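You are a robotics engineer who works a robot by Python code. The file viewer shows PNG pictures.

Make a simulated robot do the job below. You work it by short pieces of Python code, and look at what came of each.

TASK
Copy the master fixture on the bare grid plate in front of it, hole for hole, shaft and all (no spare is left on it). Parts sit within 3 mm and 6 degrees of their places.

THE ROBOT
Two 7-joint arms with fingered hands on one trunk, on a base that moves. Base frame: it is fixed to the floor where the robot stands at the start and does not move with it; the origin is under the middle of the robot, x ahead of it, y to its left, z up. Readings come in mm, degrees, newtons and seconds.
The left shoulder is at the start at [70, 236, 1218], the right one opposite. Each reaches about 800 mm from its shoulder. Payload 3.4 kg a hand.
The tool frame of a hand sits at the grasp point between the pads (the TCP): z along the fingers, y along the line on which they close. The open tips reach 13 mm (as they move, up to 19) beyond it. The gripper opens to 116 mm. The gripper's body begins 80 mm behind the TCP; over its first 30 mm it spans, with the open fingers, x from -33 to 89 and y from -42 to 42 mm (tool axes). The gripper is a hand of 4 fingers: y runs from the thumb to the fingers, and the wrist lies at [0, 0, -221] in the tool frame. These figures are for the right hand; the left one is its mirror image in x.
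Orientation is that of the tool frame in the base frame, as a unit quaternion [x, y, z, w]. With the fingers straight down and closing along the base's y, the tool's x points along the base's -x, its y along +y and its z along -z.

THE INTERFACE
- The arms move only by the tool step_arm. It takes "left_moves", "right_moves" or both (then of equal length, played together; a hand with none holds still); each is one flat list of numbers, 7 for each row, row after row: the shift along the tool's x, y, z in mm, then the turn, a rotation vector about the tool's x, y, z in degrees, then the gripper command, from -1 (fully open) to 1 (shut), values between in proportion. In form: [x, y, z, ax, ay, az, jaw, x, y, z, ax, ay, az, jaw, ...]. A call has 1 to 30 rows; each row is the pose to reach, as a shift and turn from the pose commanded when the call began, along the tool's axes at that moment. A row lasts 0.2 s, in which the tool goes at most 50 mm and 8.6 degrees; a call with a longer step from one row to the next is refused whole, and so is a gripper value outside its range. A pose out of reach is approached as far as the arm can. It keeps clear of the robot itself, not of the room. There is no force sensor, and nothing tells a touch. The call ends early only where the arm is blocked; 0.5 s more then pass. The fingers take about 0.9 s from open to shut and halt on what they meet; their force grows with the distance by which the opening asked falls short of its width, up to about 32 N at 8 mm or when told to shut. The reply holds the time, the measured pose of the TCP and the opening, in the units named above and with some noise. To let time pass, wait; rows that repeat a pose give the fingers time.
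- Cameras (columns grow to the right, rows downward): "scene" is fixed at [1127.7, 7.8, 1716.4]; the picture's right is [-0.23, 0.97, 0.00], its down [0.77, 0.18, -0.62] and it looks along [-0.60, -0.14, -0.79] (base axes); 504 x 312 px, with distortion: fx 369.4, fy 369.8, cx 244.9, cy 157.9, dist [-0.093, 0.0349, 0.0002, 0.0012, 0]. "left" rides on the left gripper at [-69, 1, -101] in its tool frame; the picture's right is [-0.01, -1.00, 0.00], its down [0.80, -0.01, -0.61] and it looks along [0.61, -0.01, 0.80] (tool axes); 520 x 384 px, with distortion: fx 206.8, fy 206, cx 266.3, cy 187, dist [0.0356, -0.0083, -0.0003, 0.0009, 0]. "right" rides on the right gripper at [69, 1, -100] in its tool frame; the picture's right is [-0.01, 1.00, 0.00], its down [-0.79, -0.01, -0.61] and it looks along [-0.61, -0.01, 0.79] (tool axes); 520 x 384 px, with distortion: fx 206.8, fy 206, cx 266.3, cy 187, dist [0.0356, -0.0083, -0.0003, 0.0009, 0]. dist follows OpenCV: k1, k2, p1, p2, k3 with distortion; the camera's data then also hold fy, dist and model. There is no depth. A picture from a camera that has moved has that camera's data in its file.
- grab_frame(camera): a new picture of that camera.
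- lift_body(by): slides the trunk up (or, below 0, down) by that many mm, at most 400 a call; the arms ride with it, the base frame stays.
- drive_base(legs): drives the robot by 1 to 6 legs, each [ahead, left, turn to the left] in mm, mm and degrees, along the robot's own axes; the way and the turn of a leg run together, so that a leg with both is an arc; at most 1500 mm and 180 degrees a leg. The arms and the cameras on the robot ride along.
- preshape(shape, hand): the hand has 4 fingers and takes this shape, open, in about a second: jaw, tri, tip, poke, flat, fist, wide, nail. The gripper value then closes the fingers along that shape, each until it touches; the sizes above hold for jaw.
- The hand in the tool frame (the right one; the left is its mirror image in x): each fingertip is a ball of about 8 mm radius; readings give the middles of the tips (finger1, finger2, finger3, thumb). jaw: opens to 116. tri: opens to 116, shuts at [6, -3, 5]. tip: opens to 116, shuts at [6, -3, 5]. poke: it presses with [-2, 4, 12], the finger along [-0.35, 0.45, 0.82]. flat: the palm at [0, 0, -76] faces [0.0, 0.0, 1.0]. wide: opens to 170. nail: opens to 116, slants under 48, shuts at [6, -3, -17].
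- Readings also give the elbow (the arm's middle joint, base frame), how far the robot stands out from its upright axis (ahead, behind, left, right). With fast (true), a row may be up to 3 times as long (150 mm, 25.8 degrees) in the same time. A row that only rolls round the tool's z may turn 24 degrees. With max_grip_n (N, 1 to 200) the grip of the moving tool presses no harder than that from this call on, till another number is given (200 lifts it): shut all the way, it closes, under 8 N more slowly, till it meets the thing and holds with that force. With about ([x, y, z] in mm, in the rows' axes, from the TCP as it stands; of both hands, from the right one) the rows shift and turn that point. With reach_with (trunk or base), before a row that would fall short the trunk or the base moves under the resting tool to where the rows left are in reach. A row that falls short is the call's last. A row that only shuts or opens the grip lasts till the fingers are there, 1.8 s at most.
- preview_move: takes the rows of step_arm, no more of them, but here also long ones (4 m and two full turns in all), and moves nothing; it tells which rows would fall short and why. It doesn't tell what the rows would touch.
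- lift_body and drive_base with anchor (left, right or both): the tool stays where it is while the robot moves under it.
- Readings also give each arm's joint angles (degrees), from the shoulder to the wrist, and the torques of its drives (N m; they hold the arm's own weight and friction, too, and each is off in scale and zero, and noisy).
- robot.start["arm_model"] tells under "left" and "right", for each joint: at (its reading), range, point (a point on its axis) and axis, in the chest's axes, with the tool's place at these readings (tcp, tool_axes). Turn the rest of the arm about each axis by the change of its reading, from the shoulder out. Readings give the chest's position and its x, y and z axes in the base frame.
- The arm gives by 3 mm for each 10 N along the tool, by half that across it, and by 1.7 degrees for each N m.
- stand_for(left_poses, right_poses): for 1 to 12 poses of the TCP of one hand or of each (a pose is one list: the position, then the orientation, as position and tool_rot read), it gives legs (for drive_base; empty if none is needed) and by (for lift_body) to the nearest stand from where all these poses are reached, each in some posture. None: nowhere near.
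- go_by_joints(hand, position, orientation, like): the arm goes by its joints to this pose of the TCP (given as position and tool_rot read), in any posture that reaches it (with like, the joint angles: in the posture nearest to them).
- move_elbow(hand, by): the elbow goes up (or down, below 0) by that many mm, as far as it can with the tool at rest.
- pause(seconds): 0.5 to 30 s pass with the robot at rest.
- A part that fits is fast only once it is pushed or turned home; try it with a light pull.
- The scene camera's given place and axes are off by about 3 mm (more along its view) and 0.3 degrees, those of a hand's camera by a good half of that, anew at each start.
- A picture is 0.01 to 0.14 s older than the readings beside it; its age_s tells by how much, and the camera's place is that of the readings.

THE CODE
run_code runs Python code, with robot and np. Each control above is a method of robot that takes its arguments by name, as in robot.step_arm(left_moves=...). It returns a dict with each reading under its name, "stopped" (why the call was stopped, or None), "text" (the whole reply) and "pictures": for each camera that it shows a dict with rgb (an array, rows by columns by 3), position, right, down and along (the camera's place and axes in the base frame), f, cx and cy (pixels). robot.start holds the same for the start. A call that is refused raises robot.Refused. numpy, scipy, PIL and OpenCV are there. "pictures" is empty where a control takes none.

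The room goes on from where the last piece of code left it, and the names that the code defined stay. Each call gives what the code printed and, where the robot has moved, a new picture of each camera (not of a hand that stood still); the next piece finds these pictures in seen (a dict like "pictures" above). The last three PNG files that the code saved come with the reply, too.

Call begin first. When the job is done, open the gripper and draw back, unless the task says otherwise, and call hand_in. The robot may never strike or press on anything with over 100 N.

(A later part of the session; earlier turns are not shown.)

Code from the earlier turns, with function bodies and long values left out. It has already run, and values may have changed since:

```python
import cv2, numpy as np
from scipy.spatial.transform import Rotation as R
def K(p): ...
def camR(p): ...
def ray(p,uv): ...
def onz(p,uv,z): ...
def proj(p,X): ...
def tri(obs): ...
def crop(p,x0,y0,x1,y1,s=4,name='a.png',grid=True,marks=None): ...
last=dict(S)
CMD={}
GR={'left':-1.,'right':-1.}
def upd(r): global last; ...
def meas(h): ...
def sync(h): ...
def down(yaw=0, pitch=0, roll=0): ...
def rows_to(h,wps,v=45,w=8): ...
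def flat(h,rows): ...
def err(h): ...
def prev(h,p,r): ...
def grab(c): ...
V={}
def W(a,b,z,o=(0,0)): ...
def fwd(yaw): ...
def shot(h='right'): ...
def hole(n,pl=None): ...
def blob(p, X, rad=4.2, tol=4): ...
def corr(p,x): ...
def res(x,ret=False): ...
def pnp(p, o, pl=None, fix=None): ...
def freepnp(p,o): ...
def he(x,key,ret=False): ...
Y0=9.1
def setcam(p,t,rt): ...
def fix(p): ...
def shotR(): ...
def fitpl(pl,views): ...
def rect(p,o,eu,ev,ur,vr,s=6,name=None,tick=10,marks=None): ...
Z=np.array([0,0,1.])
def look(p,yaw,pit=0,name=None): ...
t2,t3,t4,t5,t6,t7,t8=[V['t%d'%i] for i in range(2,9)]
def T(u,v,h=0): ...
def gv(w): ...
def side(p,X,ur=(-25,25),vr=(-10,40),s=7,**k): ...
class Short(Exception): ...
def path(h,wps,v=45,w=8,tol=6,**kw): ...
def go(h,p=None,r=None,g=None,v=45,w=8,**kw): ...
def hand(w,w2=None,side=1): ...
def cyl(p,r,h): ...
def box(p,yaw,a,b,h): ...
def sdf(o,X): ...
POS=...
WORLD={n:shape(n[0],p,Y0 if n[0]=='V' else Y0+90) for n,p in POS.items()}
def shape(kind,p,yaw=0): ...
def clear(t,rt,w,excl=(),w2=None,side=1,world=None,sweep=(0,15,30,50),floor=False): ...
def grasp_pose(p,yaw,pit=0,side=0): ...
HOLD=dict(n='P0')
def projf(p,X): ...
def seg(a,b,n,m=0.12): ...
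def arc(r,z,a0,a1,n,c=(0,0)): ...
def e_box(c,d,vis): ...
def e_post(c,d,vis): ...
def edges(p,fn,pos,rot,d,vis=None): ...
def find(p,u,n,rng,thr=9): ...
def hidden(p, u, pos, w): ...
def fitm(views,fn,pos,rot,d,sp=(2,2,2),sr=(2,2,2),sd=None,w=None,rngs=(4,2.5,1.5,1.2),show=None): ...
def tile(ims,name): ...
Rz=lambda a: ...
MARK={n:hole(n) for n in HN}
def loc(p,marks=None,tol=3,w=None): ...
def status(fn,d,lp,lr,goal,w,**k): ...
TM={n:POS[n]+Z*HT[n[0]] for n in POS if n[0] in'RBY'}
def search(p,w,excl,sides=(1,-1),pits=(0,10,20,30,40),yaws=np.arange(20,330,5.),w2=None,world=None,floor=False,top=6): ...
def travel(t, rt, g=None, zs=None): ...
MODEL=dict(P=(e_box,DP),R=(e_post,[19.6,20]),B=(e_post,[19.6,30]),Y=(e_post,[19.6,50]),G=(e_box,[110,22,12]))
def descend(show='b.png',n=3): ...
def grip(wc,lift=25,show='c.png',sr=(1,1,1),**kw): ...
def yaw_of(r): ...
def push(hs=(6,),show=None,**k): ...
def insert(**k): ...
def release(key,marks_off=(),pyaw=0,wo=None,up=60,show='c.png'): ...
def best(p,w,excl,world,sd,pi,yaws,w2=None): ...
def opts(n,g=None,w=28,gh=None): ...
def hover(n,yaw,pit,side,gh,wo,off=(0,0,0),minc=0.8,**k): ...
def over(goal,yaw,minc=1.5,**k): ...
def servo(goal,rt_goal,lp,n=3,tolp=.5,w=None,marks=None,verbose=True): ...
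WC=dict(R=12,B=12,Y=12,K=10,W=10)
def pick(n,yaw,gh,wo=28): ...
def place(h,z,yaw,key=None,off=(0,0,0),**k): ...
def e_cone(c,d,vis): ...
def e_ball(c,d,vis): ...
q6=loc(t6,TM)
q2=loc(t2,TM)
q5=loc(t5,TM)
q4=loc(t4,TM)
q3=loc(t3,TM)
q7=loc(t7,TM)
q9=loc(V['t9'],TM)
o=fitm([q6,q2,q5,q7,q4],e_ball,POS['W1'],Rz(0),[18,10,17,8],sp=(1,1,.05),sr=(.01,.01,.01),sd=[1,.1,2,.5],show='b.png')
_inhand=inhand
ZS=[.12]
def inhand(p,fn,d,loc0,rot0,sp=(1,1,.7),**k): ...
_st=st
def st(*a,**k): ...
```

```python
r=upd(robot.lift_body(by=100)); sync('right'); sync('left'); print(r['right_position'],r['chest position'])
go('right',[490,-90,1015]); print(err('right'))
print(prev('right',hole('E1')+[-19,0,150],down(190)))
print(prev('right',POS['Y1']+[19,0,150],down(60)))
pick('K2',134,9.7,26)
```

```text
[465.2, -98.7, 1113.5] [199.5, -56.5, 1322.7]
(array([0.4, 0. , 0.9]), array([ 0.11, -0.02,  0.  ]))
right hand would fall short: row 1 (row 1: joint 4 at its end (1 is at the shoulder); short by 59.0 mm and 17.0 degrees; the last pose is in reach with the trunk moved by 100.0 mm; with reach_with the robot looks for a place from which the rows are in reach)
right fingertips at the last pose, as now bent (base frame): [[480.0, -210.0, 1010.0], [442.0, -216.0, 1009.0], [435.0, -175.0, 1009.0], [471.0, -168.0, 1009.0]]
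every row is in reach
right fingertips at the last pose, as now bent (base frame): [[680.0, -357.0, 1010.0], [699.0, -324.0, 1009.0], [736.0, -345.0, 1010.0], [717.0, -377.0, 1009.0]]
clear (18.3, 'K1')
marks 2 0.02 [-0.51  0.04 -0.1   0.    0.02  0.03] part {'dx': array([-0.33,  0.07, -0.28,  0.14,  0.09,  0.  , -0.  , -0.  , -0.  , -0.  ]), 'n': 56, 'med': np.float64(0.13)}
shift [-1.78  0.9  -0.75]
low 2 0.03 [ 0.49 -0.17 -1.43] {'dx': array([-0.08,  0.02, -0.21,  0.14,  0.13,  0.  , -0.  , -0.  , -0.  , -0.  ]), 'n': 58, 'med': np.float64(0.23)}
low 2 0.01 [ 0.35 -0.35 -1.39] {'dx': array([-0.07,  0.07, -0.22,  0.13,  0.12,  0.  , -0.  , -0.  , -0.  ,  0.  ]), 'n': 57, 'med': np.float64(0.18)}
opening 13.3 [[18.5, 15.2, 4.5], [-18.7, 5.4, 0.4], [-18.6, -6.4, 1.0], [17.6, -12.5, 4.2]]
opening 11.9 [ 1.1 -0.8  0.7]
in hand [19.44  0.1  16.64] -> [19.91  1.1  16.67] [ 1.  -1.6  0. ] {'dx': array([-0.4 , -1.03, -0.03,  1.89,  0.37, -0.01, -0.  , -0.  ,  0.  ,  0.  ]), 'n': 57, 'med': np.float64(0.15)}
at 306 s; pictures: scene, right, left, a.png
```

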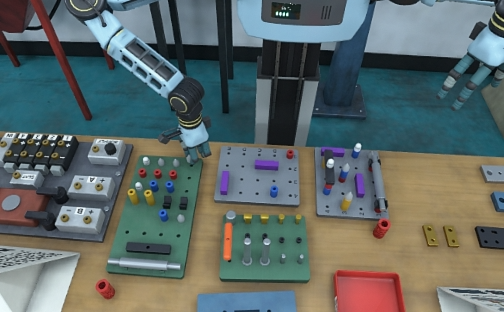

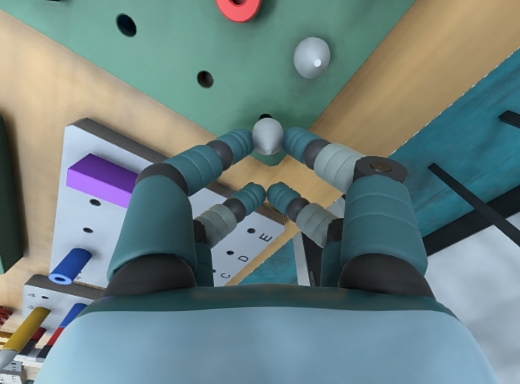

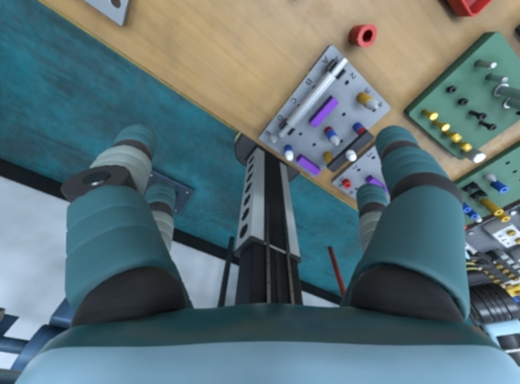

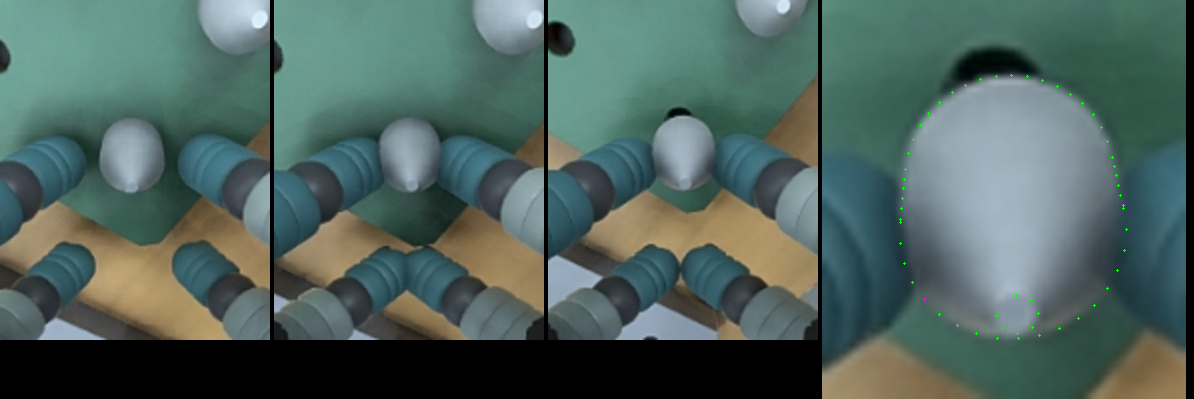

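```python
for y in(60,85,110):
    t,rt=grasp_pose(hole('E1')+Z*11,y,0,1); print(y,clear(t,rt,28),prev('right',np.r_[t[:2],965],rt)[:120])
```

```text
60 (20.9, 'pE3') every row is in reach
right fingertips at the last pose, as now bent (base frame): [[463.0, -184.0, 960.0], [488.0, -155
85 (31.4, 'pE3') every row is in reach
right fingertips at the last pose, as now bent (base frame): [[461.0, -191.0, 960.0], [472.0, -154
110 (28.5, 'pB2') every row is in reach
right fingertips at the last pose, as now bent (base frame): [[461.0, -198.0, 960.0], [456.0, -159
at 306 s; pictures: scene
```

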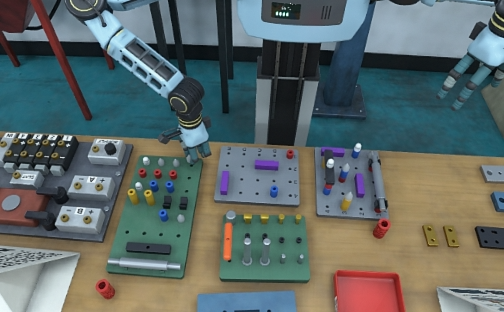

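```python
place('E1',0,85,zs=960);
```

```text
clear (30.4, 'pE3')
in hand [19.91  1.1  16.67] -> [20.72  1.15 16.75] [-1.2  0.7 -0. ] 0.22
 servo [-0.   -0.52  0.49] [ 0.06  0.07 -0.17] 3 0.03
 servo [ 0.    0.32 -0.63] [ 0.13  0.08 -0.16] 3 0.05
6  hand [-0.29 -0.43  5.07] part [-0.34 -0.01  4.71] axis [ 0.1 -1.5] marks 2 0.17 fit 0.17 dz 0.4
-3  hand [-0.33  0.29 -1.87] part [-0.23  0.94 -2.07] axis [-0.6 -0.5] marks 2 0.06 fit 0.15 dz 2.2
placed xE1_0 9 {'dx': array([ 0.14,  0.18, -1.01,  0.46, -0.44, -0.  , -0.  , -0.  ,  0.  , -0.  ]), 'n': 57, 'med': np.float64(0.11)}
at 321 s; pictures: scene, right, b.png, c.png
```

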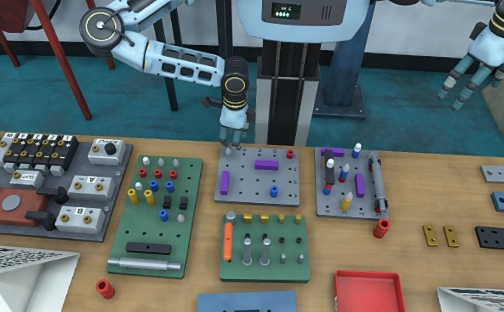

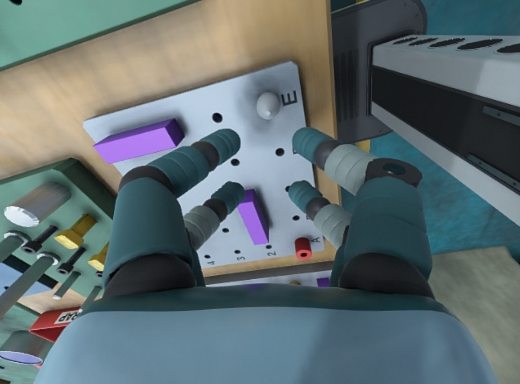

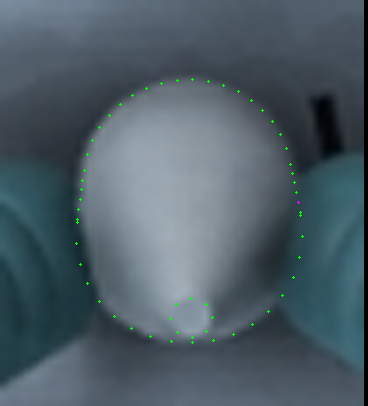

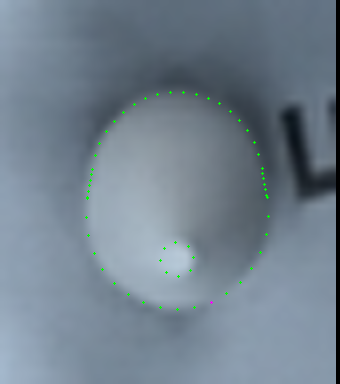

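```python
HELD=[False]
def travel(t,rt,g=None,zs=None):
    c,rc=CMD['right']; y0,y1=yaw_of(rc),yaw_of(rt); r0=Rz(-y0)*rc; r1=Rz(-y1)*rt; dr=(r0.inv()*r1).as_rotvec()
    ro=lambda s:Rz(y0+(y1-y0)*s)*r0*R.from_rotvec(dr*s)
    z=max(c[2],t[2],940); H=hand(34)
    if GR['right']>gv(16):
        lp=HOLD['lp']; L=dict(P=28,G=50,S=85,V=10).get(HOLD['n'][0],0)
        H=np.vstack([H]+[np.r_[lp+HOLD['lr'].apply([x,0,0]),12,0][None] for x in np.linspace(-L,L,9)])
    def cl(z):
        X=np.array([np.r_[c[:2]+(t[:2]-c[:2])*s,z]+ro(s).apply(H[:,:3]) for s in np.linspace(0,1,25)])
        return min((sdf(o,X)-H[:,3]).min() for os_ in WORLD.values() for o in os_)
    while cl(z)<14 and z<1080: z+=8
    wp=[]
    if c[2]<z-1: wp.append((np.r_[c[:2],z],None,None,30))
    a=np.r_[c[:2],z]; b=np.r_[t[:2],z]; n=max(1,int(np.ceil(abs(y1-y0)/60)))
    for i in range(1,n+1): wp.append((a+(b-a)*i/n,ro(i/n),g))
    if t[2]<z-1: wp.append((t,rt,g,25))
    path('right',wp,v=35,w=7)
opts('R2',hole('D1'),w=27); opts('B1',hole('E2'),w=27,gh=22)
```

```text
pick [(129, 3.1, 'B1'), (74, 0.6, 'B1'), (184, -1.4, 'R1')]
place [(124, 14.2, 'pB2'), (54, 14.1, 'pB2'), (159, 9.3, 'xE1_0')]
pick [(69, 2.5, 'V0'), (129, 2.5, 'V0'), (184, -2.2, 'B0')]
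place [(189, 7.4, 'xE1_0'), (129, 5.8, 'pE3'), (249, 5.8, 'pE3')]
at 321 s; pictures: none, as the robot has not moved
```

```python
pick('B1',129,22,27); place('E2',0,129); opts('R2',hole('D1'),w=27)
```

```text
clear (2.5, 'V0')
marks 8 0.25 [-0.98 -0.3   1.26 -0.04  0.04  0.09] part {'dx': array([-0.36,  0.28, -0.55,  0.2 ,  0.3 , -0.  , -0.  , -0.  ]), 'n': 88, 'med': np.float64(0.15)}
shift [-1.35  0.91 -0.61]
low 6 0.27 [ 0.02  0.34 -2.01] {'dx': array([-0.25,  0.21, -0.14,  0.1 ,  0.16,  0.  , -0.  , -0.  ]), 'n': 88, 'med': np.float64(0.18)}
low 4 0.13 [0.2  0.24 0.81] {'dx': array([-0.17,  0.13,  0.08,  0.16,  0.1 , -0.  ,  0.  , -0.  ]), 'n': 88, 'med': np.float64(0.15)}
opening 16.1 [[18.7, 15.8, 3.9], [-18.1, 5.1, 0.6], [-19.5, -5.1, 1.7], [18.4, -15.2, 4.0]]
opening 16.1 [-0.5 -1.4  0.7]
in hand [19.02 -0.23 26.6 ] -> [18.13 -0.39 26.58] [ 0.8 -0.1  3.9] {'dx': array([-0.43,  0.8 ,  0.02,  0.55, -0.51, -3.87, -0.  ,  0.  ]), 'n': 87, 'med': np.float64(0.14)}
clear (5.3, 'pE3')
in hand [18.13 -0.39 26.58] -> [17.76 -0.92 26.48] [-0.6 -0.6 -0.3] 0.25
 servo [0.13 0.08 0.84] [-0.32 -0.1   0.04] 7 0.08
6  hand [-0.33  0.18  6.65] part [0.43 1.49 7.62] axis [ 1.5 -0.5] marks 6 0.09 fit 0.27 dz -0.1
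-3  hand [-0.64  0.05 -2.12] part [-0.39  1.09 -1.06] axis [3. 1.] marks 6 0.1 fit 0.23 dz 1.3
placed xE2_0 7 {'dx': array([-0.09,  0.44, -0.55,  0.4 ,  0.41, -0.  , -0.  , -0.  ]), 'n': 88, 'med': np.float64(0.15)}
pick [(64, 9.6, 'B0'), (124, 6.7, 'K1'), (29, 1.7, 'R1')]
place [(124, 14.2, 'pB2'), (49, 9.9, 'xE2_0'), (159, 9.3, 'xE1_0')]
at 343 s; pictures: scene, right, a.png, b.png, c.png
```

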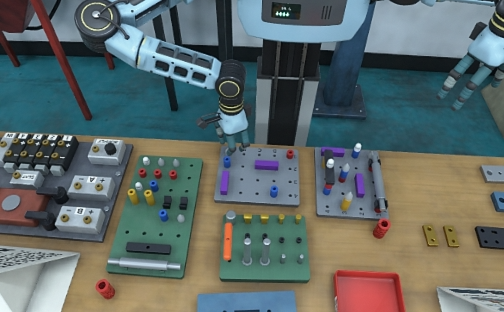

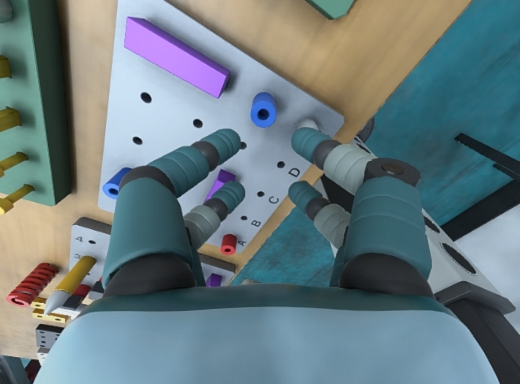

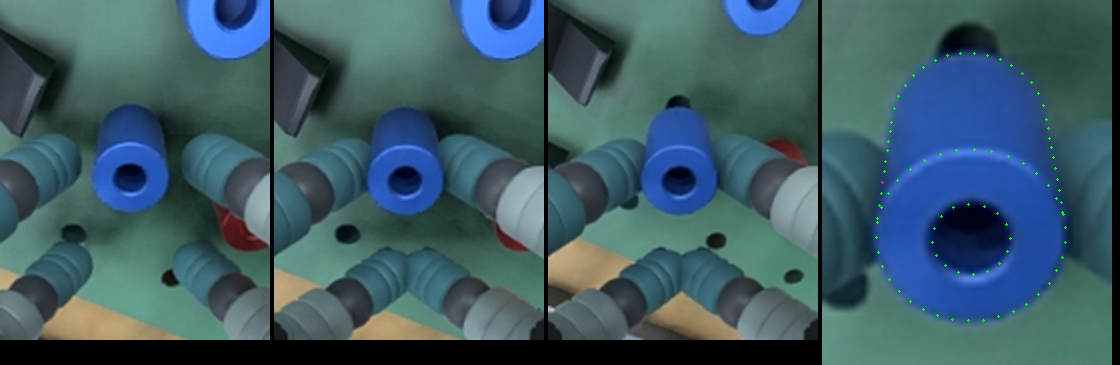

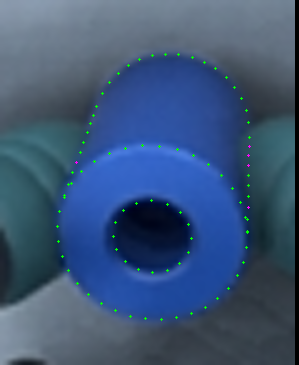

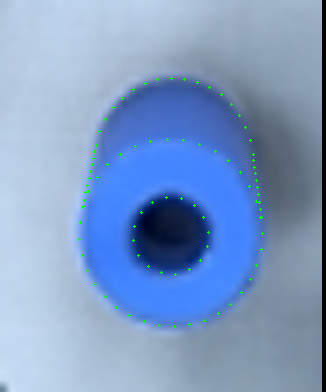

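```python
_inhand2=inhand
def inhand(p,fn,d,loc0,rot0,sr=(1,1,1),**k):
    if fn in(e_post,e_cone,e_ball): sr=(sr[0],sr[1],.01)
    return _inhand2(p,fn,d,loc0,rot0,sr=sr,**k)
pick('R2',64,13); place('D1',0,124); opts('R1',hole('C3'),w=27); opts('B0',w=27,gh=22)
```

```text
clear (9.3, 'B0')
marks 10 0.31 [-0.05  1.32  0.89 -0.07  0.07  0.15] part {'dx': array([-0.08,  0.18, -0.37,  0.27, -0.06, -0.  , -0.  , -0.  ]), 'n': 88, 'med': np.float64(0.15)}
shift [-0.86  0.65 -1.04]
low 6 0.22 [-0.24 -0.04 -0.34] {'dx': array([ 0.  ,  0.23, -0.12,  0.13, -0.02, -0.  , -0.  , -0.  ]), 'n': 85, 'med': np.float64(0.13)}
opening 13.7 [[19.7, 16.3, 3.8], [-19.6, 7.1, 0.7], [-19.0, -5.4, 0.9], [17.7, -13.7, 3.5]]
opening 14.1 [ 1.1 -0.1  1.3]
in hand [19.1   0.11 18.87] -> [19.51  0.91 18.98] [ 0.4 -0.9  0. ] {'dx': array([-0.9 , -0.02, -0.11,  0.63, -0.79, -0.  , -0.  , -0.  ]), 'n': 85, 'med': np.float64(0.19)}
clear (12.7, 'pB2')
in hand [19.51  0.91 18.98] -> [18.96  0.88 19.05] [-0.5 -1.  -0. ] 0.18
 servo [-0.32  0.29  0.04] [0.05 0.26 0.11] 7 0.04
6  hand [ 0.11 -0.16  5.89] part [-0.16  0.23  5.01] axis [ 1.1 -1.1] marks 7 0.04 fit 0.18 dz -0.3
-3  hand [-0.43  0.24 -1.19] part [-0.69  0.6  -1.21] axis [ 0.4 -0.7] marks 6 0.05 fit 0.21 dz 2.6
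placed xD1_0 9 {'dx': array([-0.27,  0.19, -1.09,  0.5 ,  0.59,  0.  , -0.  , -0.  ]), 'n': 88, 'med': np.float64(0.12)}
pick [(129, 3.1, 'B0'), (74, 0.6, 'B0'), (184, -1.4, 'R0')]
place [(44, 8.4, 'xB4'), (309, 2.9, 'pB2'), (254, 1.3, 'pB2')]
pick [(189, 2.5, 'W1'), (129, 2.2, 'Y1'), (74, -0.9, 'Y1')]
at 368 s; pictures: scene, right, a.png, b.png, c.png
```

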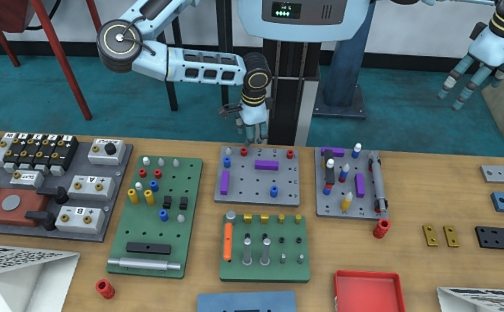

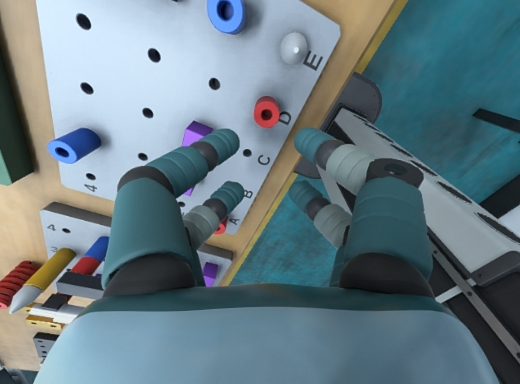

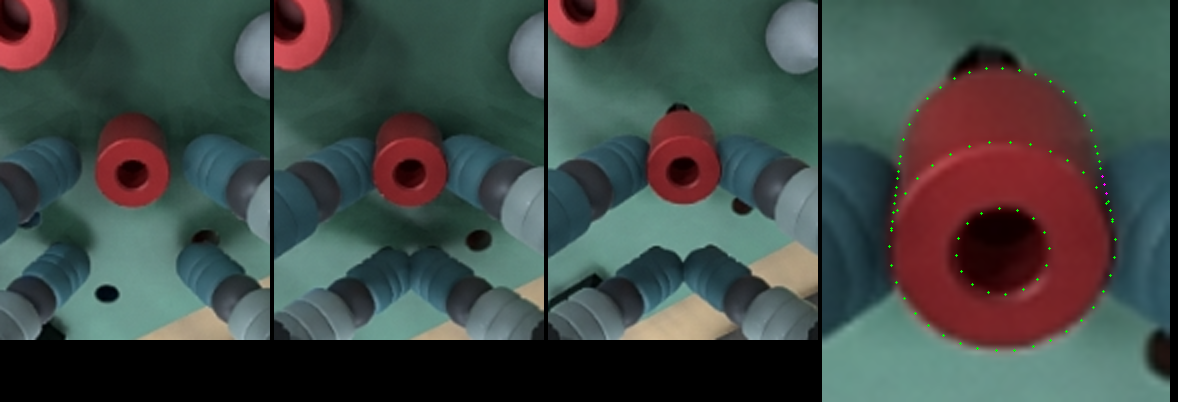

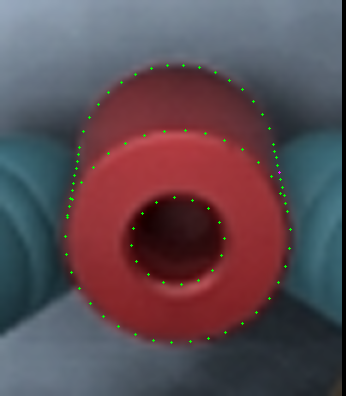

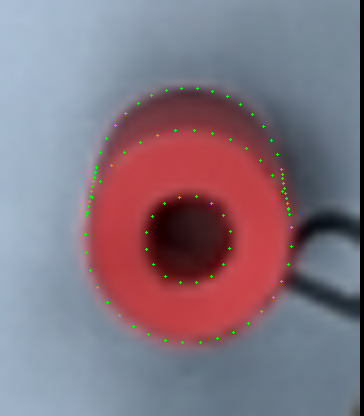

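```python
pick('R1',129,13.5,27); place('C3',0,44); opts('B0',hole('C3')+Z*20,w=27,gh=21); opts('R0',hole('B4')+Z*30,w=27)
```

```text
clear (3.1, 'B0')
marks 8 0.13 [-0.32 -0.42  0.02 -0.1   0.02  0.02] part {'dx': array([-0.27,  0.22, -0.51,  0.14,  0.25,  0.  , -0.  , -0.  ]), 'n': 88, 'med': np.float64(0.22)}
shift [-0.81 -0.03 -1.17]
low 4 0.16 [-0.24  0.52 -0.26] {'dx': array([-0.24,  0.07, -0.06,  0.21,  0.17, -0.  , -0.  , -0.  ]), 'n': 87, 'med': np.float64(0.14)}
low 4 0.17 [-0.01 -0.37  0.27] {'dx': array([-0.24,  0.1 , -0.12,  0.18,  0.18, -0.  , -0.  , -0.  ]), 'n': 87, 'med': np.float64(0.2)}
opening 14.2 [[19.2, 16.2, 2.9], [-18.7, 5.8, 0.3], [-19.3, -6.2, 0.5], [18.4, -13.6, 3.4]]
opening 13.8 [ 0.9  0.5 -0. ]
in hand [19.28  0.26 18.86] -> [19.32  0.86 18.91] [-0.1 -0.6  0. ] {'dx': array([-0.43, -0.41, -0.05,  0.4 ,  0.45,  0.  , -0.  , -0.  ]), 'n': 88, 'med': np.float64(0.14)}
clear (7.6, 'xB4')
in hand [19.32  0.86 18.91] -> [19.55  0.93 19.07] [-1.5 -0.9 -0. ] 0.27
 servo [ 0.29 -0.26  0.04] [-0.01  0.5  -0.02] 6 0.08
6  hand [0.14 0.14 6.2 ] part [0.29 0.27 5.15] axis [-0.3  1.1] marks 5 0.05 fit 0.17 dz 1.9
-3  hand [ 0.33  0.55 -1.67] part [ 0.35  0.55 -1.05] axis [-0.4 -0.6] marks 6 0.13 fit 0.15 dz 2.9
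placed xC3_0 6 {'dx': array([-0.08,  0.21, -1.15,  0.16,  0.19,  0.  , -0.  , -0.  ]), 'n': 88, 'med': np.float64(0.1)}
pick [(149, 12.8, 'W1'), (219, 4.0, 'W1'), (184, 2.1, 'W1')]
place [(309, 18.2, 'pB2'), (54, 17.6, 'xB4'), (259, 17.2, 'pB2')]
pick [(254, 3.3, 'panel'), (304, 3.3, 'panel'), (124, 3.1, 'K0')]
place [(164, 29.6, 'rack'), (234, 24.5, 'xC3_0'), (199, 17.0, 'xC3_0')]
at 394 s; pictures: scene, right, a.png, b.png, c.png
```

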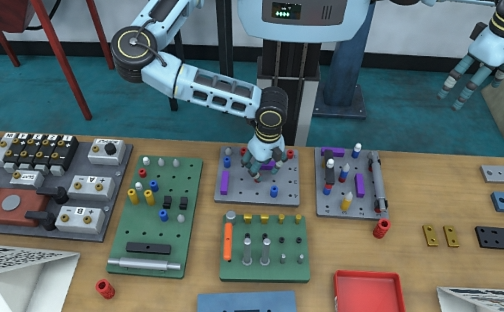

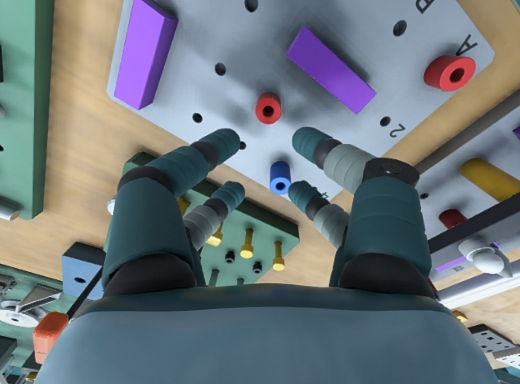

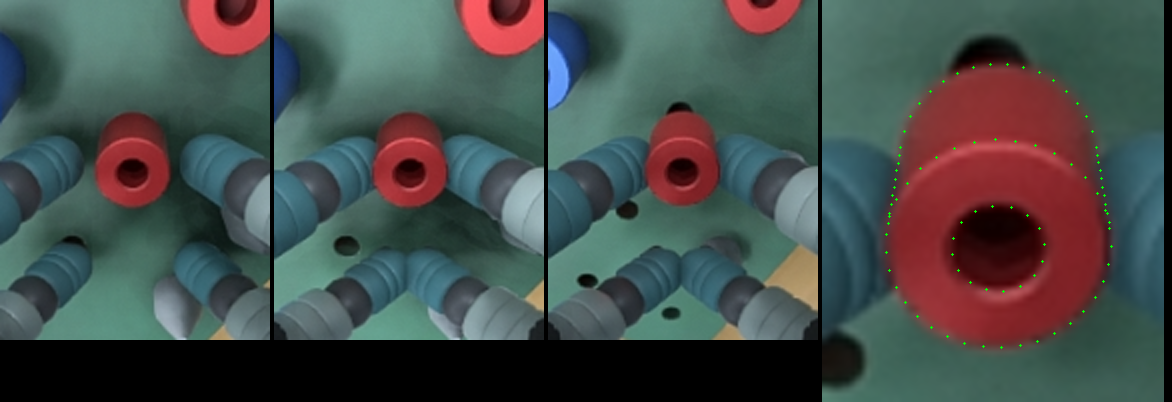

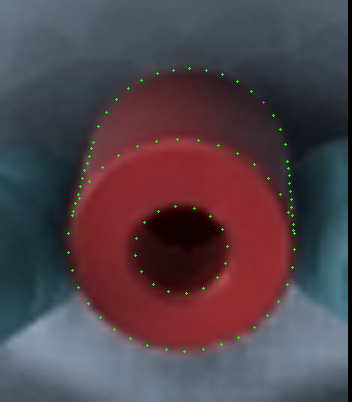

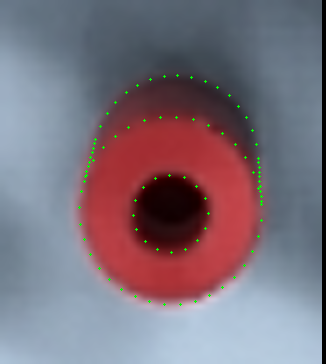

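```python
pick('B0',149,20,28); place('C3',20,54); opts('R0',hole('B4')+Z*30,w=27)
```

```text
clear (11.9, 'V0')
marks 7 0.2 [ 0.84  0.23 -0.13  0.05 -0.05  0.09] part {'dx': array([-0.43,  0.13, -0.25,  0.14,  0.32, -0.  , -0.  , -0.  ]), 'n': 88, 'med': np.float64(0.15)}
shift [-0.11  1.01 -1.21]
low 8 0.2 [-0.58  0.1   0.26] {'dx': array([-0.19,  0.18, -0.2 ,  0.09,  0.17, -0.  , -0.  , -0.  ]), 'n': 88, 'med': np.float64(0.18)}
low 8 0.16 [-0.33 -0.78 -0.35] {'dx': array([-0.18,  0.16, -0.24,  0.06,  0.08, -0.  , -0.  , -0.  ]), 'n': 88, 'med': np.float64(0.18)}
opening 16.4 [[18.4, 13.7, 3.4], [-17.9, 4.4, 0.6], [-18.8, -4.8, 2.0], [17.1, -14.7, 2.6]]
opening 16.4 [-0.9 -0.8 -0.3]
in hand [19.13  1.   25.83] -> [18.77 -0.73 25.75] [ 0.7  0.2 -0. ] {'dx': array([ 0.58,  1.67,  0.09,  0.49, -0.49,  0.  ,  0.  ,  0.  ]), 'n': 86, 'med': np.float64(0.17)}
clear (15.3, 'xC3_0')
in hand [18.77 -0.73 25.75] -> [18.74 -0.99 25.74] [0.  0.1 0. ] 0.22
 servo [ 0.02  0.16 -0.87] [-0.18  0.27  0.01] 5 0.17
6  hand [0.25 0.05 5.53] part [ 0.13 -0.04  5.77] axis [-0.2 -0.4] marks 4 0.13 fit 0.17 dz 1.0
-3  hand [ 0.52  0.07 -1.94] part [ 0.66  0.04 -1.39] axis [-0.3 -0.6] marks 5 0.17 fit 0.22 dz 2.6
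placed xC3_20 7 {'dx': array([-0.17,  0.17, -0.41,  0.43, -0.07,  0.  , -0.  , -0.  ]), 'n': 88, 'med': np.float64(0.12)}
pick [(74, 4.1, 'W1'), (254, 3.3, 'panel'), (304, 3.3, 'panel')]
place [(159, 16.5, 'xC3_20'), (124, 15.1, 'rack'), (234, 15.1, 'xC3_20')]
at 421 s; pictures: scene, right, a.png, b.png, c.png
```

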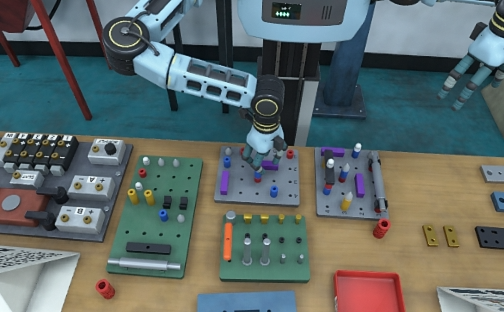

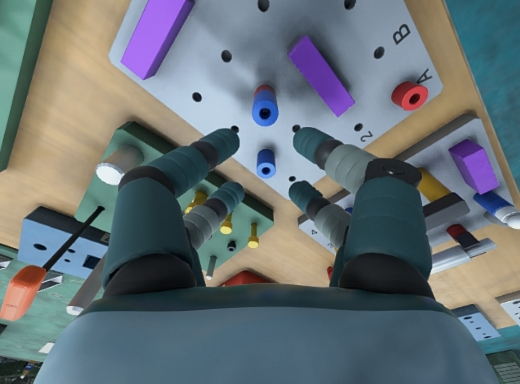

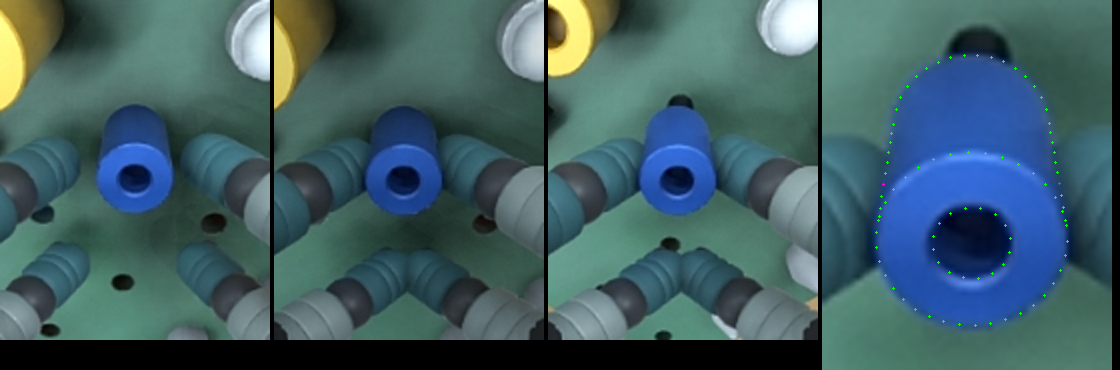

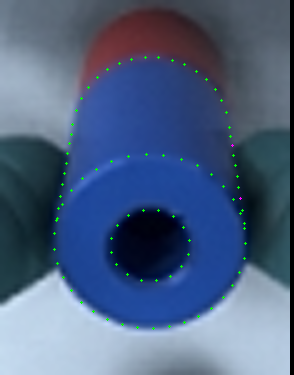

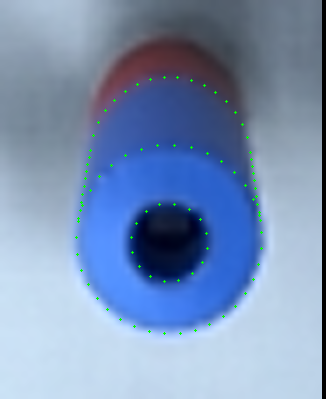

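```python
pick('R0',74,13,27); place('B4',30,159); opts('Y1',hole('D4'),gh=36); opts('W0',hole('E2')+Z*30,w=26);opts('W1',hole('E2')+Z*30,w=26); opts('K1',hole('C3')+Z*50,w=26)
```

```text
clear (4.1, 'W1')
marks 6 0.07 [-0.04  1.19 -0.78  0.01  0.02  0.11] part {'dx': array([-0.05,  0.37, -0.57,  0.25, -0.02, -0.  , -0.  , -0.  ]), 'n': 86, 'med': np.float64(0.18)}
shift [-0.51  1.16 -0.67]
low 5 0.06 [ 0.53 -0.7  -0.37] {'dx': array([ 0.01,  0.32, -0.29,  0.16,  0.03,  0.  , -0.  , -0.  ]), 'n': 87, 'med': np.float64(0.17)}
low 5 0.06 [-0.49  0.18 -0.2 ] {'dx': array([-0.02,  0.28, -0.21,  0.15, -0.06, -0.  , -0.  , -0.  ]), 'n': 87, 'med': np.float64(0.17)}
opening 15.7 [[19.8, 15.0, 3.7], [-19.0, 6.4, -0.2], [-18.9, -4.5, 0.0], [18.8, -13.9, 2.4]]
opening 15.7 [-0.3 -1.9 -0. ]
in hand [19.02  0.63 18.92] -> [18.88  0.05 18.93] [ 2.   0.1 -0. ] {'dx': array([ 0.6 , -0.03,  0.  , -0.62, -1.9 , -0.  , -0.  ,  0.  ]), 'n': 87, 'med': np.float64(0.15)}
clear (9.6, 'xB4')
in hand [18.88  0.05 18.93] -> [18.53 -0.1  18.88] [-1.  -1.1 -0. ] 0.17
 servo [ 0.44  1.14 -0.91] [-0.08  0.02  0.09] 8 0.21
 servo [-0.75  1.02  0.6 ] [0.01 0.08 0.09] 8 0.19
 servo [0.33 0.38 0.07] [-0.03  0.07  0.1 ] 8 0.19
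6  hand [ 0.05 -0.4   5.9 ] part [ 0.58 -0.59  6.18] axis [0.1 1. ] marks 6 0.16 fit 0.16 dz 2.5
-3  hand [ 0.09  0.15 -1.31] part [-0.14  0.3  -0.94] axis [ 2.1 -0.4] marks 7 0.19 fit 0.22 dz 2.9
placed xB4_30 11 {'dx': array([-0.27,  0.19, -0.78,  0.01,  1.32,  0.  , -0.  , -0.  ]), 'n': 88, 'med': np.float64(0.12)}
pick [(54, 9.7, 'V0'), (109, 9.7, 'V0'), (144, 9.7, 'V0')]
place [(144, 15.4, 'xC3_20'), (24, 12.7, 'pE3'), (209, 6.9, 'pE3')]
pick [(279, 7.1, 'panel'), (164, 5.8, 'K0'), (34, 5.7, 'K0')]
place [(249, 16.5, 'pE3'), (129, 16.0, 'xD1_0'), (189, 16.0, 'xE1_0')]
pick [(179, 11.9, 'panel'), (249, 0.7, 'Y0'), (214, -0.2, 'panel')]
place [(249, 16.5, 'pE3'), (129, 16.0, 'xD1_0'), (189, 16.0, 'xE1_0')]
pick [(99, 31.4, 'K0'), (64, 18.3, 'K0'), (134, 18.3, 'K0')]
place [(259, 34.0, 'pB2'), (184, 30.7, 'pB2'), (219, 30.7, 'pB2')]
at 449 s; pictures: scene, right, a.png, b.png, c.png
```

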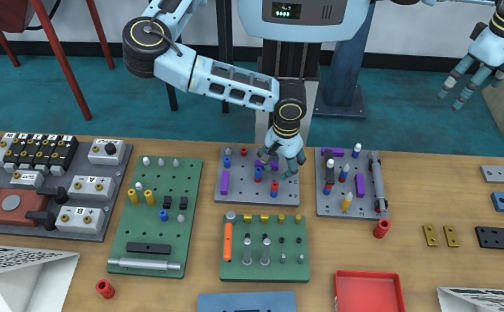

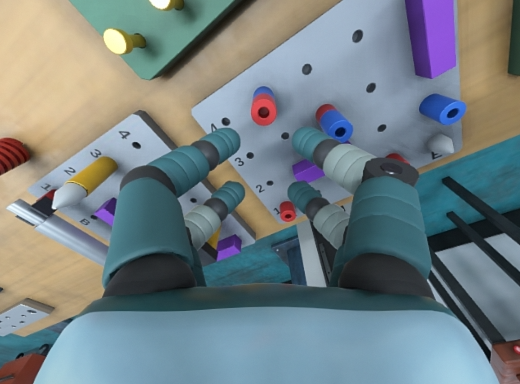

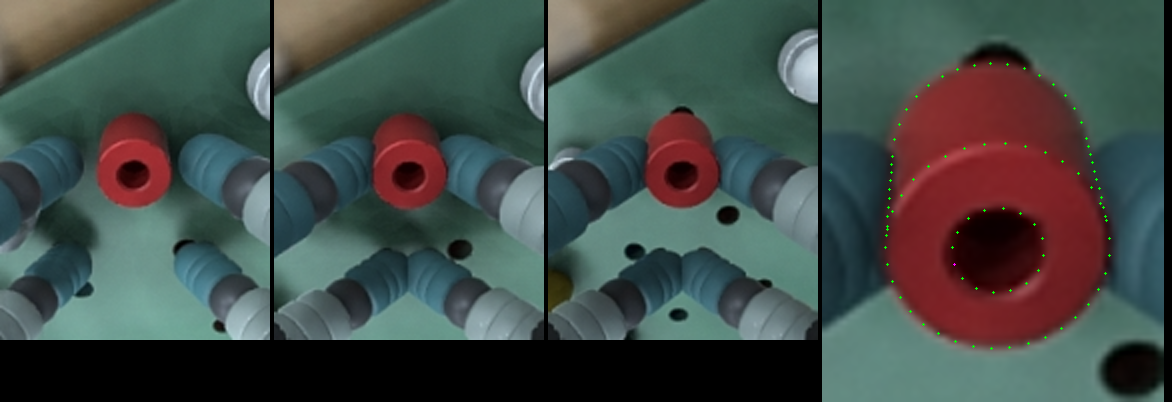

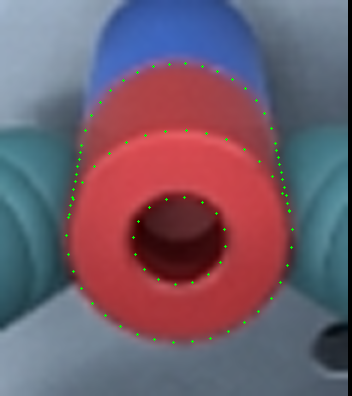

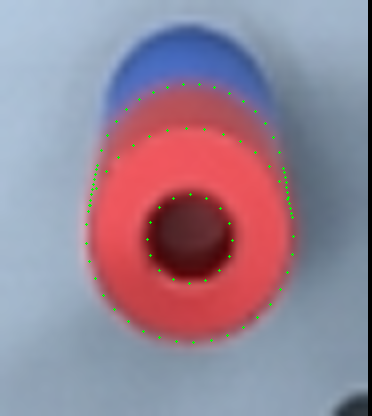

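```python
pick('Y1',134,35,28); place('D4',0,144); opts('Y0',hole('A3'),gh=34)
```

```text
clear (8.7, 'V0')
marks 11 0.34 [-1.09  0.04  0.07  0.1   0.01  0.02] part {'dx': array([-0.4 ,  0.22, -0.33,  0.17,  0.3 ,  0.  , -0.  , -0.  ]), 'n': 87, 'med': np.float64(0.11)}
shift [ 0.58  0.93 -0.01]
low 10 0.18 [-1.1   0.22 -1.35] {'dx': array([-0.16,  0.16, -0.  ,  0.16, -0.05, -0.01,  0.  , -0.  ]), 'n': 88, 'med': np.float64(0.15)}
low 10 0.17 [-0.38 -0.22  0.13] {'dx': array([-0.2 ,  0.18, -0.01,  0.15, -0.06, -0.01, -0.  , -0.  ]), 'n': 88, 'med': np.float64(0.15)}
opening 16.2 [[19.5, 16.1, 4.5], [-18.9, 6.5, 1.1], [-18.9, -7.8, 0.8], [18.8, -14.9, 4.3]]
opening 15.3 [ 0.4 -1.3  0.1]
in hand [18.85  0.61 40.23] -> [18.85  0.26 40.13] [ 0.3 -0.3  0. ] {'dx': array([0.25, 0.24, 0.1 , 0.41, 0.02, 0.  , 0.  , 0.  ]), 'n': 88, 'med': np.float64(0.13)}
clear (15.0, 'xC3_20')
in hand [18.85  0.26 40.13] -> [18.96  0.55 40.07] [-1.4 -0.  -0. ] 0.13
 servo [-0.73 -0.2  -0.73] [-0.12  0.28 -0.  ] 4 0.1
 servo [ 0.7  -0.26  0.68] [-0.18  0.21 -0.05] 4 0.08
 servo [ 0.73 -0.28  0.69] [-0.18  0.21 -0.05] 4 0.09
6  hand [ 0.2  -0.11  8.66] part [1.17 0.34 9.83] axis [-1.9 -1.3] marks 3 0.11 fit 0.14 dz 3.5
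BLOCKED
Traceback (most recent call last):
  File "code55", line 2, in <module>
    pick('Y1',134,35,28); place('D4',0,144); opts('Y0',hole('A3'),gh=34)
                          ~~~~~^^^^^^^^^^^^
  File "code43", line 16, in place
    over(hole(h)+Z*z+off,yaw,sr=(2,2,2),show=None,**k); ok=insert(sr=(3,3,3)); assert ok
                                                                                      ^^
AssertionError
at 468 s; pictures: scene, right, a.png
```

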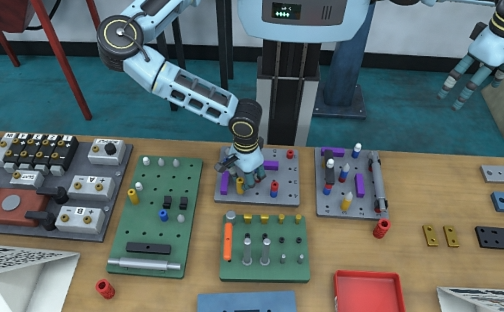

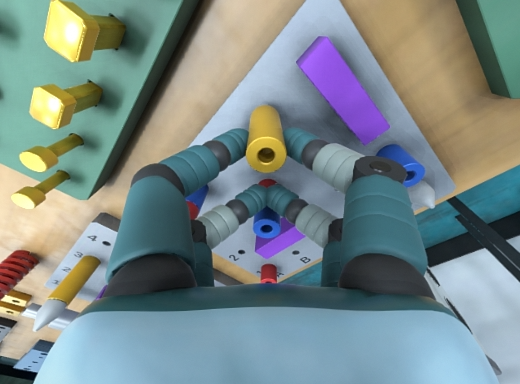

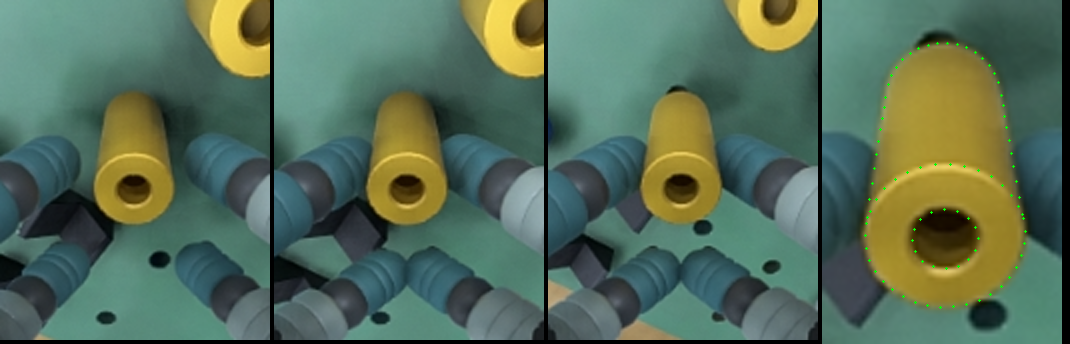

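```python
def retry(up=14,off=(0,0,0)):
    fn,d=MODEL[HOLD['n'][0]]; goal=HOLD['goal']+np.array(off)
    go('right',HOLD['c0']+Z*up,v=4)
    q=loc(shotR(),w=HOLD['wo']-8); l,r_,info=inhand(q,fn,d,HOLD['lp'],HOLD['lr'],sp=(.7,1,.7),sr=(3,3,3),show='a.png')
    print('in hand',HOLD['lp'].round(2),'->',l.round(2),np.degrees((r_*HOLD['lr'].inv()).as_rotvec()).round(1),q.get('marks'))
    HOLD.update(lp=l,lr=r_); tip=l+r_.apply([0,0,-9])
    ax=np.cross((HOLD['rg']*r_).apply(Z),Z); rg=R.from_rotvec(ax)*HOLD['rg']; HOLD['rg']=rg
    q,e=servo(goal+Z*(up-9),rg,tip,w=HOLD['wo']-8,n=4); HOLD['c0']=CMD['right'][0]+np.r_[e[:2]*.4,e[2]]-Z*up
retry(); ok=insert(sr=(3,3,3)); print(ok)
```

```text
in hand [18.96  0.55 40.07] -> [19.4   0.04 40.02] [0.9 0.4 0. ] ['A2', 'B1', 'xA1_0', 'xC3_20']
 servo [-1.55  0.5  -1.65] [-0.58  1.12 -0.  ] 4 0.1
 servo [ 0.15 -0.44  0.82] [-0.35 -0.03  0.02] 4 0.1
6  hand [0.78 0.04 6.48] part [0.18 0.06 6.89] axis [ 1.3 -0.7] marks 3 0.06 fit 0.12 dz 1.8
-3  hand [-0.15  0.5  -2.05] part [-0.25  0.21 -0.59] axis [ 0.2 -0.8] marks 3 0.07 fit 0.15 dz 2.2
True
at 476 s; pictures: scene, right, a.png, b.png
```

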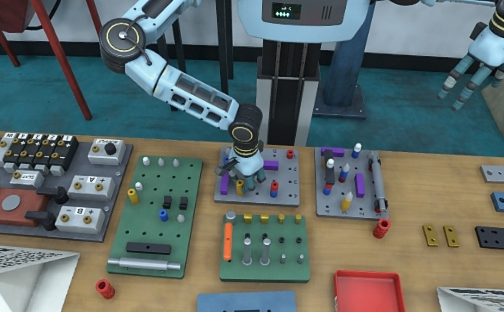

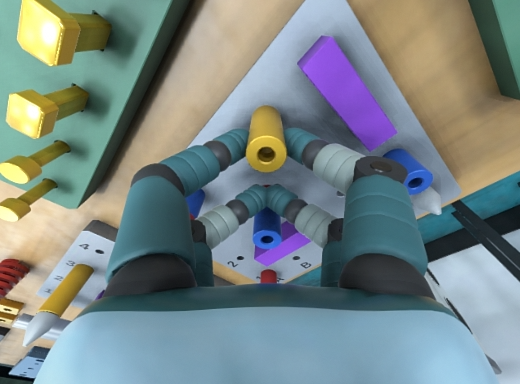

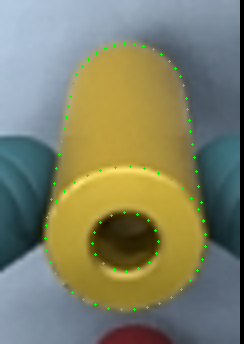

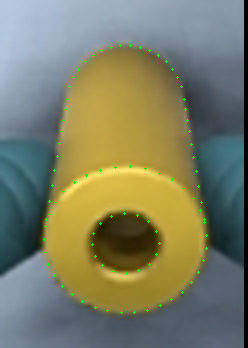

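```python
release('xD4_0',['D4'])
def place(h,z,yaw,key=None,off=(0,0,0),**k):
    over(hole(h)+Z*z+off,yaw,sr=(2,2,2),show=None,**k); ok=insert(sr=(3,3,3))
    if not ok: retry(); ok=insert(sr=(3,3,3))
    assert ok
    return release(key or 'x%s_%d'%(h,z),[h]+[m for m in MARK if m.startswith('x'+h)])
def e_vee(c,d,vis):
    L,Wd,H,n,fl=d[0]/2,d[1]/2,d[2],d[3],d[4]; E=[]
    for s in(1,-1):
        E.append(seg([s*L,-Wd,H],[s*L,Wd,H],8,.15))
        for s2 in(1,-1):
            # sloped edges: shown where that face of the groove or that side is seen
            face=np.dot(vis-[0,0,n],[-s*(H-n),0,(L-fl)])>0
            if face or s2*vis[1]>Wd: E.append(seg([0,s2*Wd,n],[s*(L-fl),s2*Wd,H],7,.2))
            if (s*vis[0]>L+3) != (s2*vis[1]>Wd+3): E.append(seg([s*L,s2*Wd,0],[s*L,s2*Wd,H],6,.15))
        if s*vis[1]>Wd+3: E.append(seg([-L,s*Wd,0],[L,s*Wd,0],10))
        if s*vis[0]>L+3: E.append(seg([s*L,-Wd,0],[s*L,Wd,0],8,.15))
    return E
for n in('V0','V1'):
    o=fitm([q7,q2,q5,q4,q3],e_vee,POS[n],Rz(Y0),[30,17,18,5,2],sp=(1,1,.05),sr=(.01,.01,3),sd=[2,2,2,2,.5],show='a.png' if n=='V0' else 'b.png'); print(o[2],o[3])
for n in('V0','V1'):
    for w in(22,24): print(n,w,[clear(*grasp_pose(POS[n]+Z*11,y,0,0),w,[n]) for y in(Y0,Y0+180)], [clear(*grasp_pose(POS[n]+W(du,0,11),y,0,1),w,[n]) for y,du in((Y0+180,9),(Y0+180,-9))])
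    print([clear(*grasp_pose(POS[n]+Z*12,y,0,1),35,[n]) for y in(Y0+90,Y0+270)])
```

```text
placed xD4_0 5 {'dx': array([-0.75,  0.26, -1.58, -0.13,  0.33,  0.  , -0.  , -0.  ]), 'n': 88, 'med': np.float64(0.12)}
[29.68781893 17.87738656 18.71229832  6.16025264  2.30489929] {'dx': array([-0.18,  0.  ,  0.04,  0.  ,  0.  ,  0.09, -0.31,  0.88,  0.71,  1.16,  0.3 ]), 'n': 345, 'med': np.float64(0.13)}
[29.81841035 17.83084639 18.63120734  5.96625375  2.18039164] {'dx': array([-0.22,  0.06,  0.04,  0.  ,  0.  ,  0.14, -0.18,  0.83,  0.63,  0.97,  0.18]), 'n': 353, 'med': np.float64(0.11)}
V0 22 [(1.1, 'V1'), (1.1, 'V1')] [(0.5, 'V1'), (0.5, 'V1')]
V0 24 [(0.5, 'V1'), (0.5, 'V1')] [(-0.1, 'V1'), (-0.1, 'V1')]
[(-9.5, 'B3'), (-9.5, 'B3')]
V1 22 [(1.1, 'V0'), (1.1, 'V0')] [(0.5, 'V0'), (0.5, 'V0')]
V1 24 [(0.5, 'V0'), (0.5, 'V0')] [(-0.1, 'V0'), (-0.1, 'V0')]
[(-1.9, 'K3'), (-9.0, 'B3')]
at 480 s; pictures: scene, right, c.png, a.png, b.png
```

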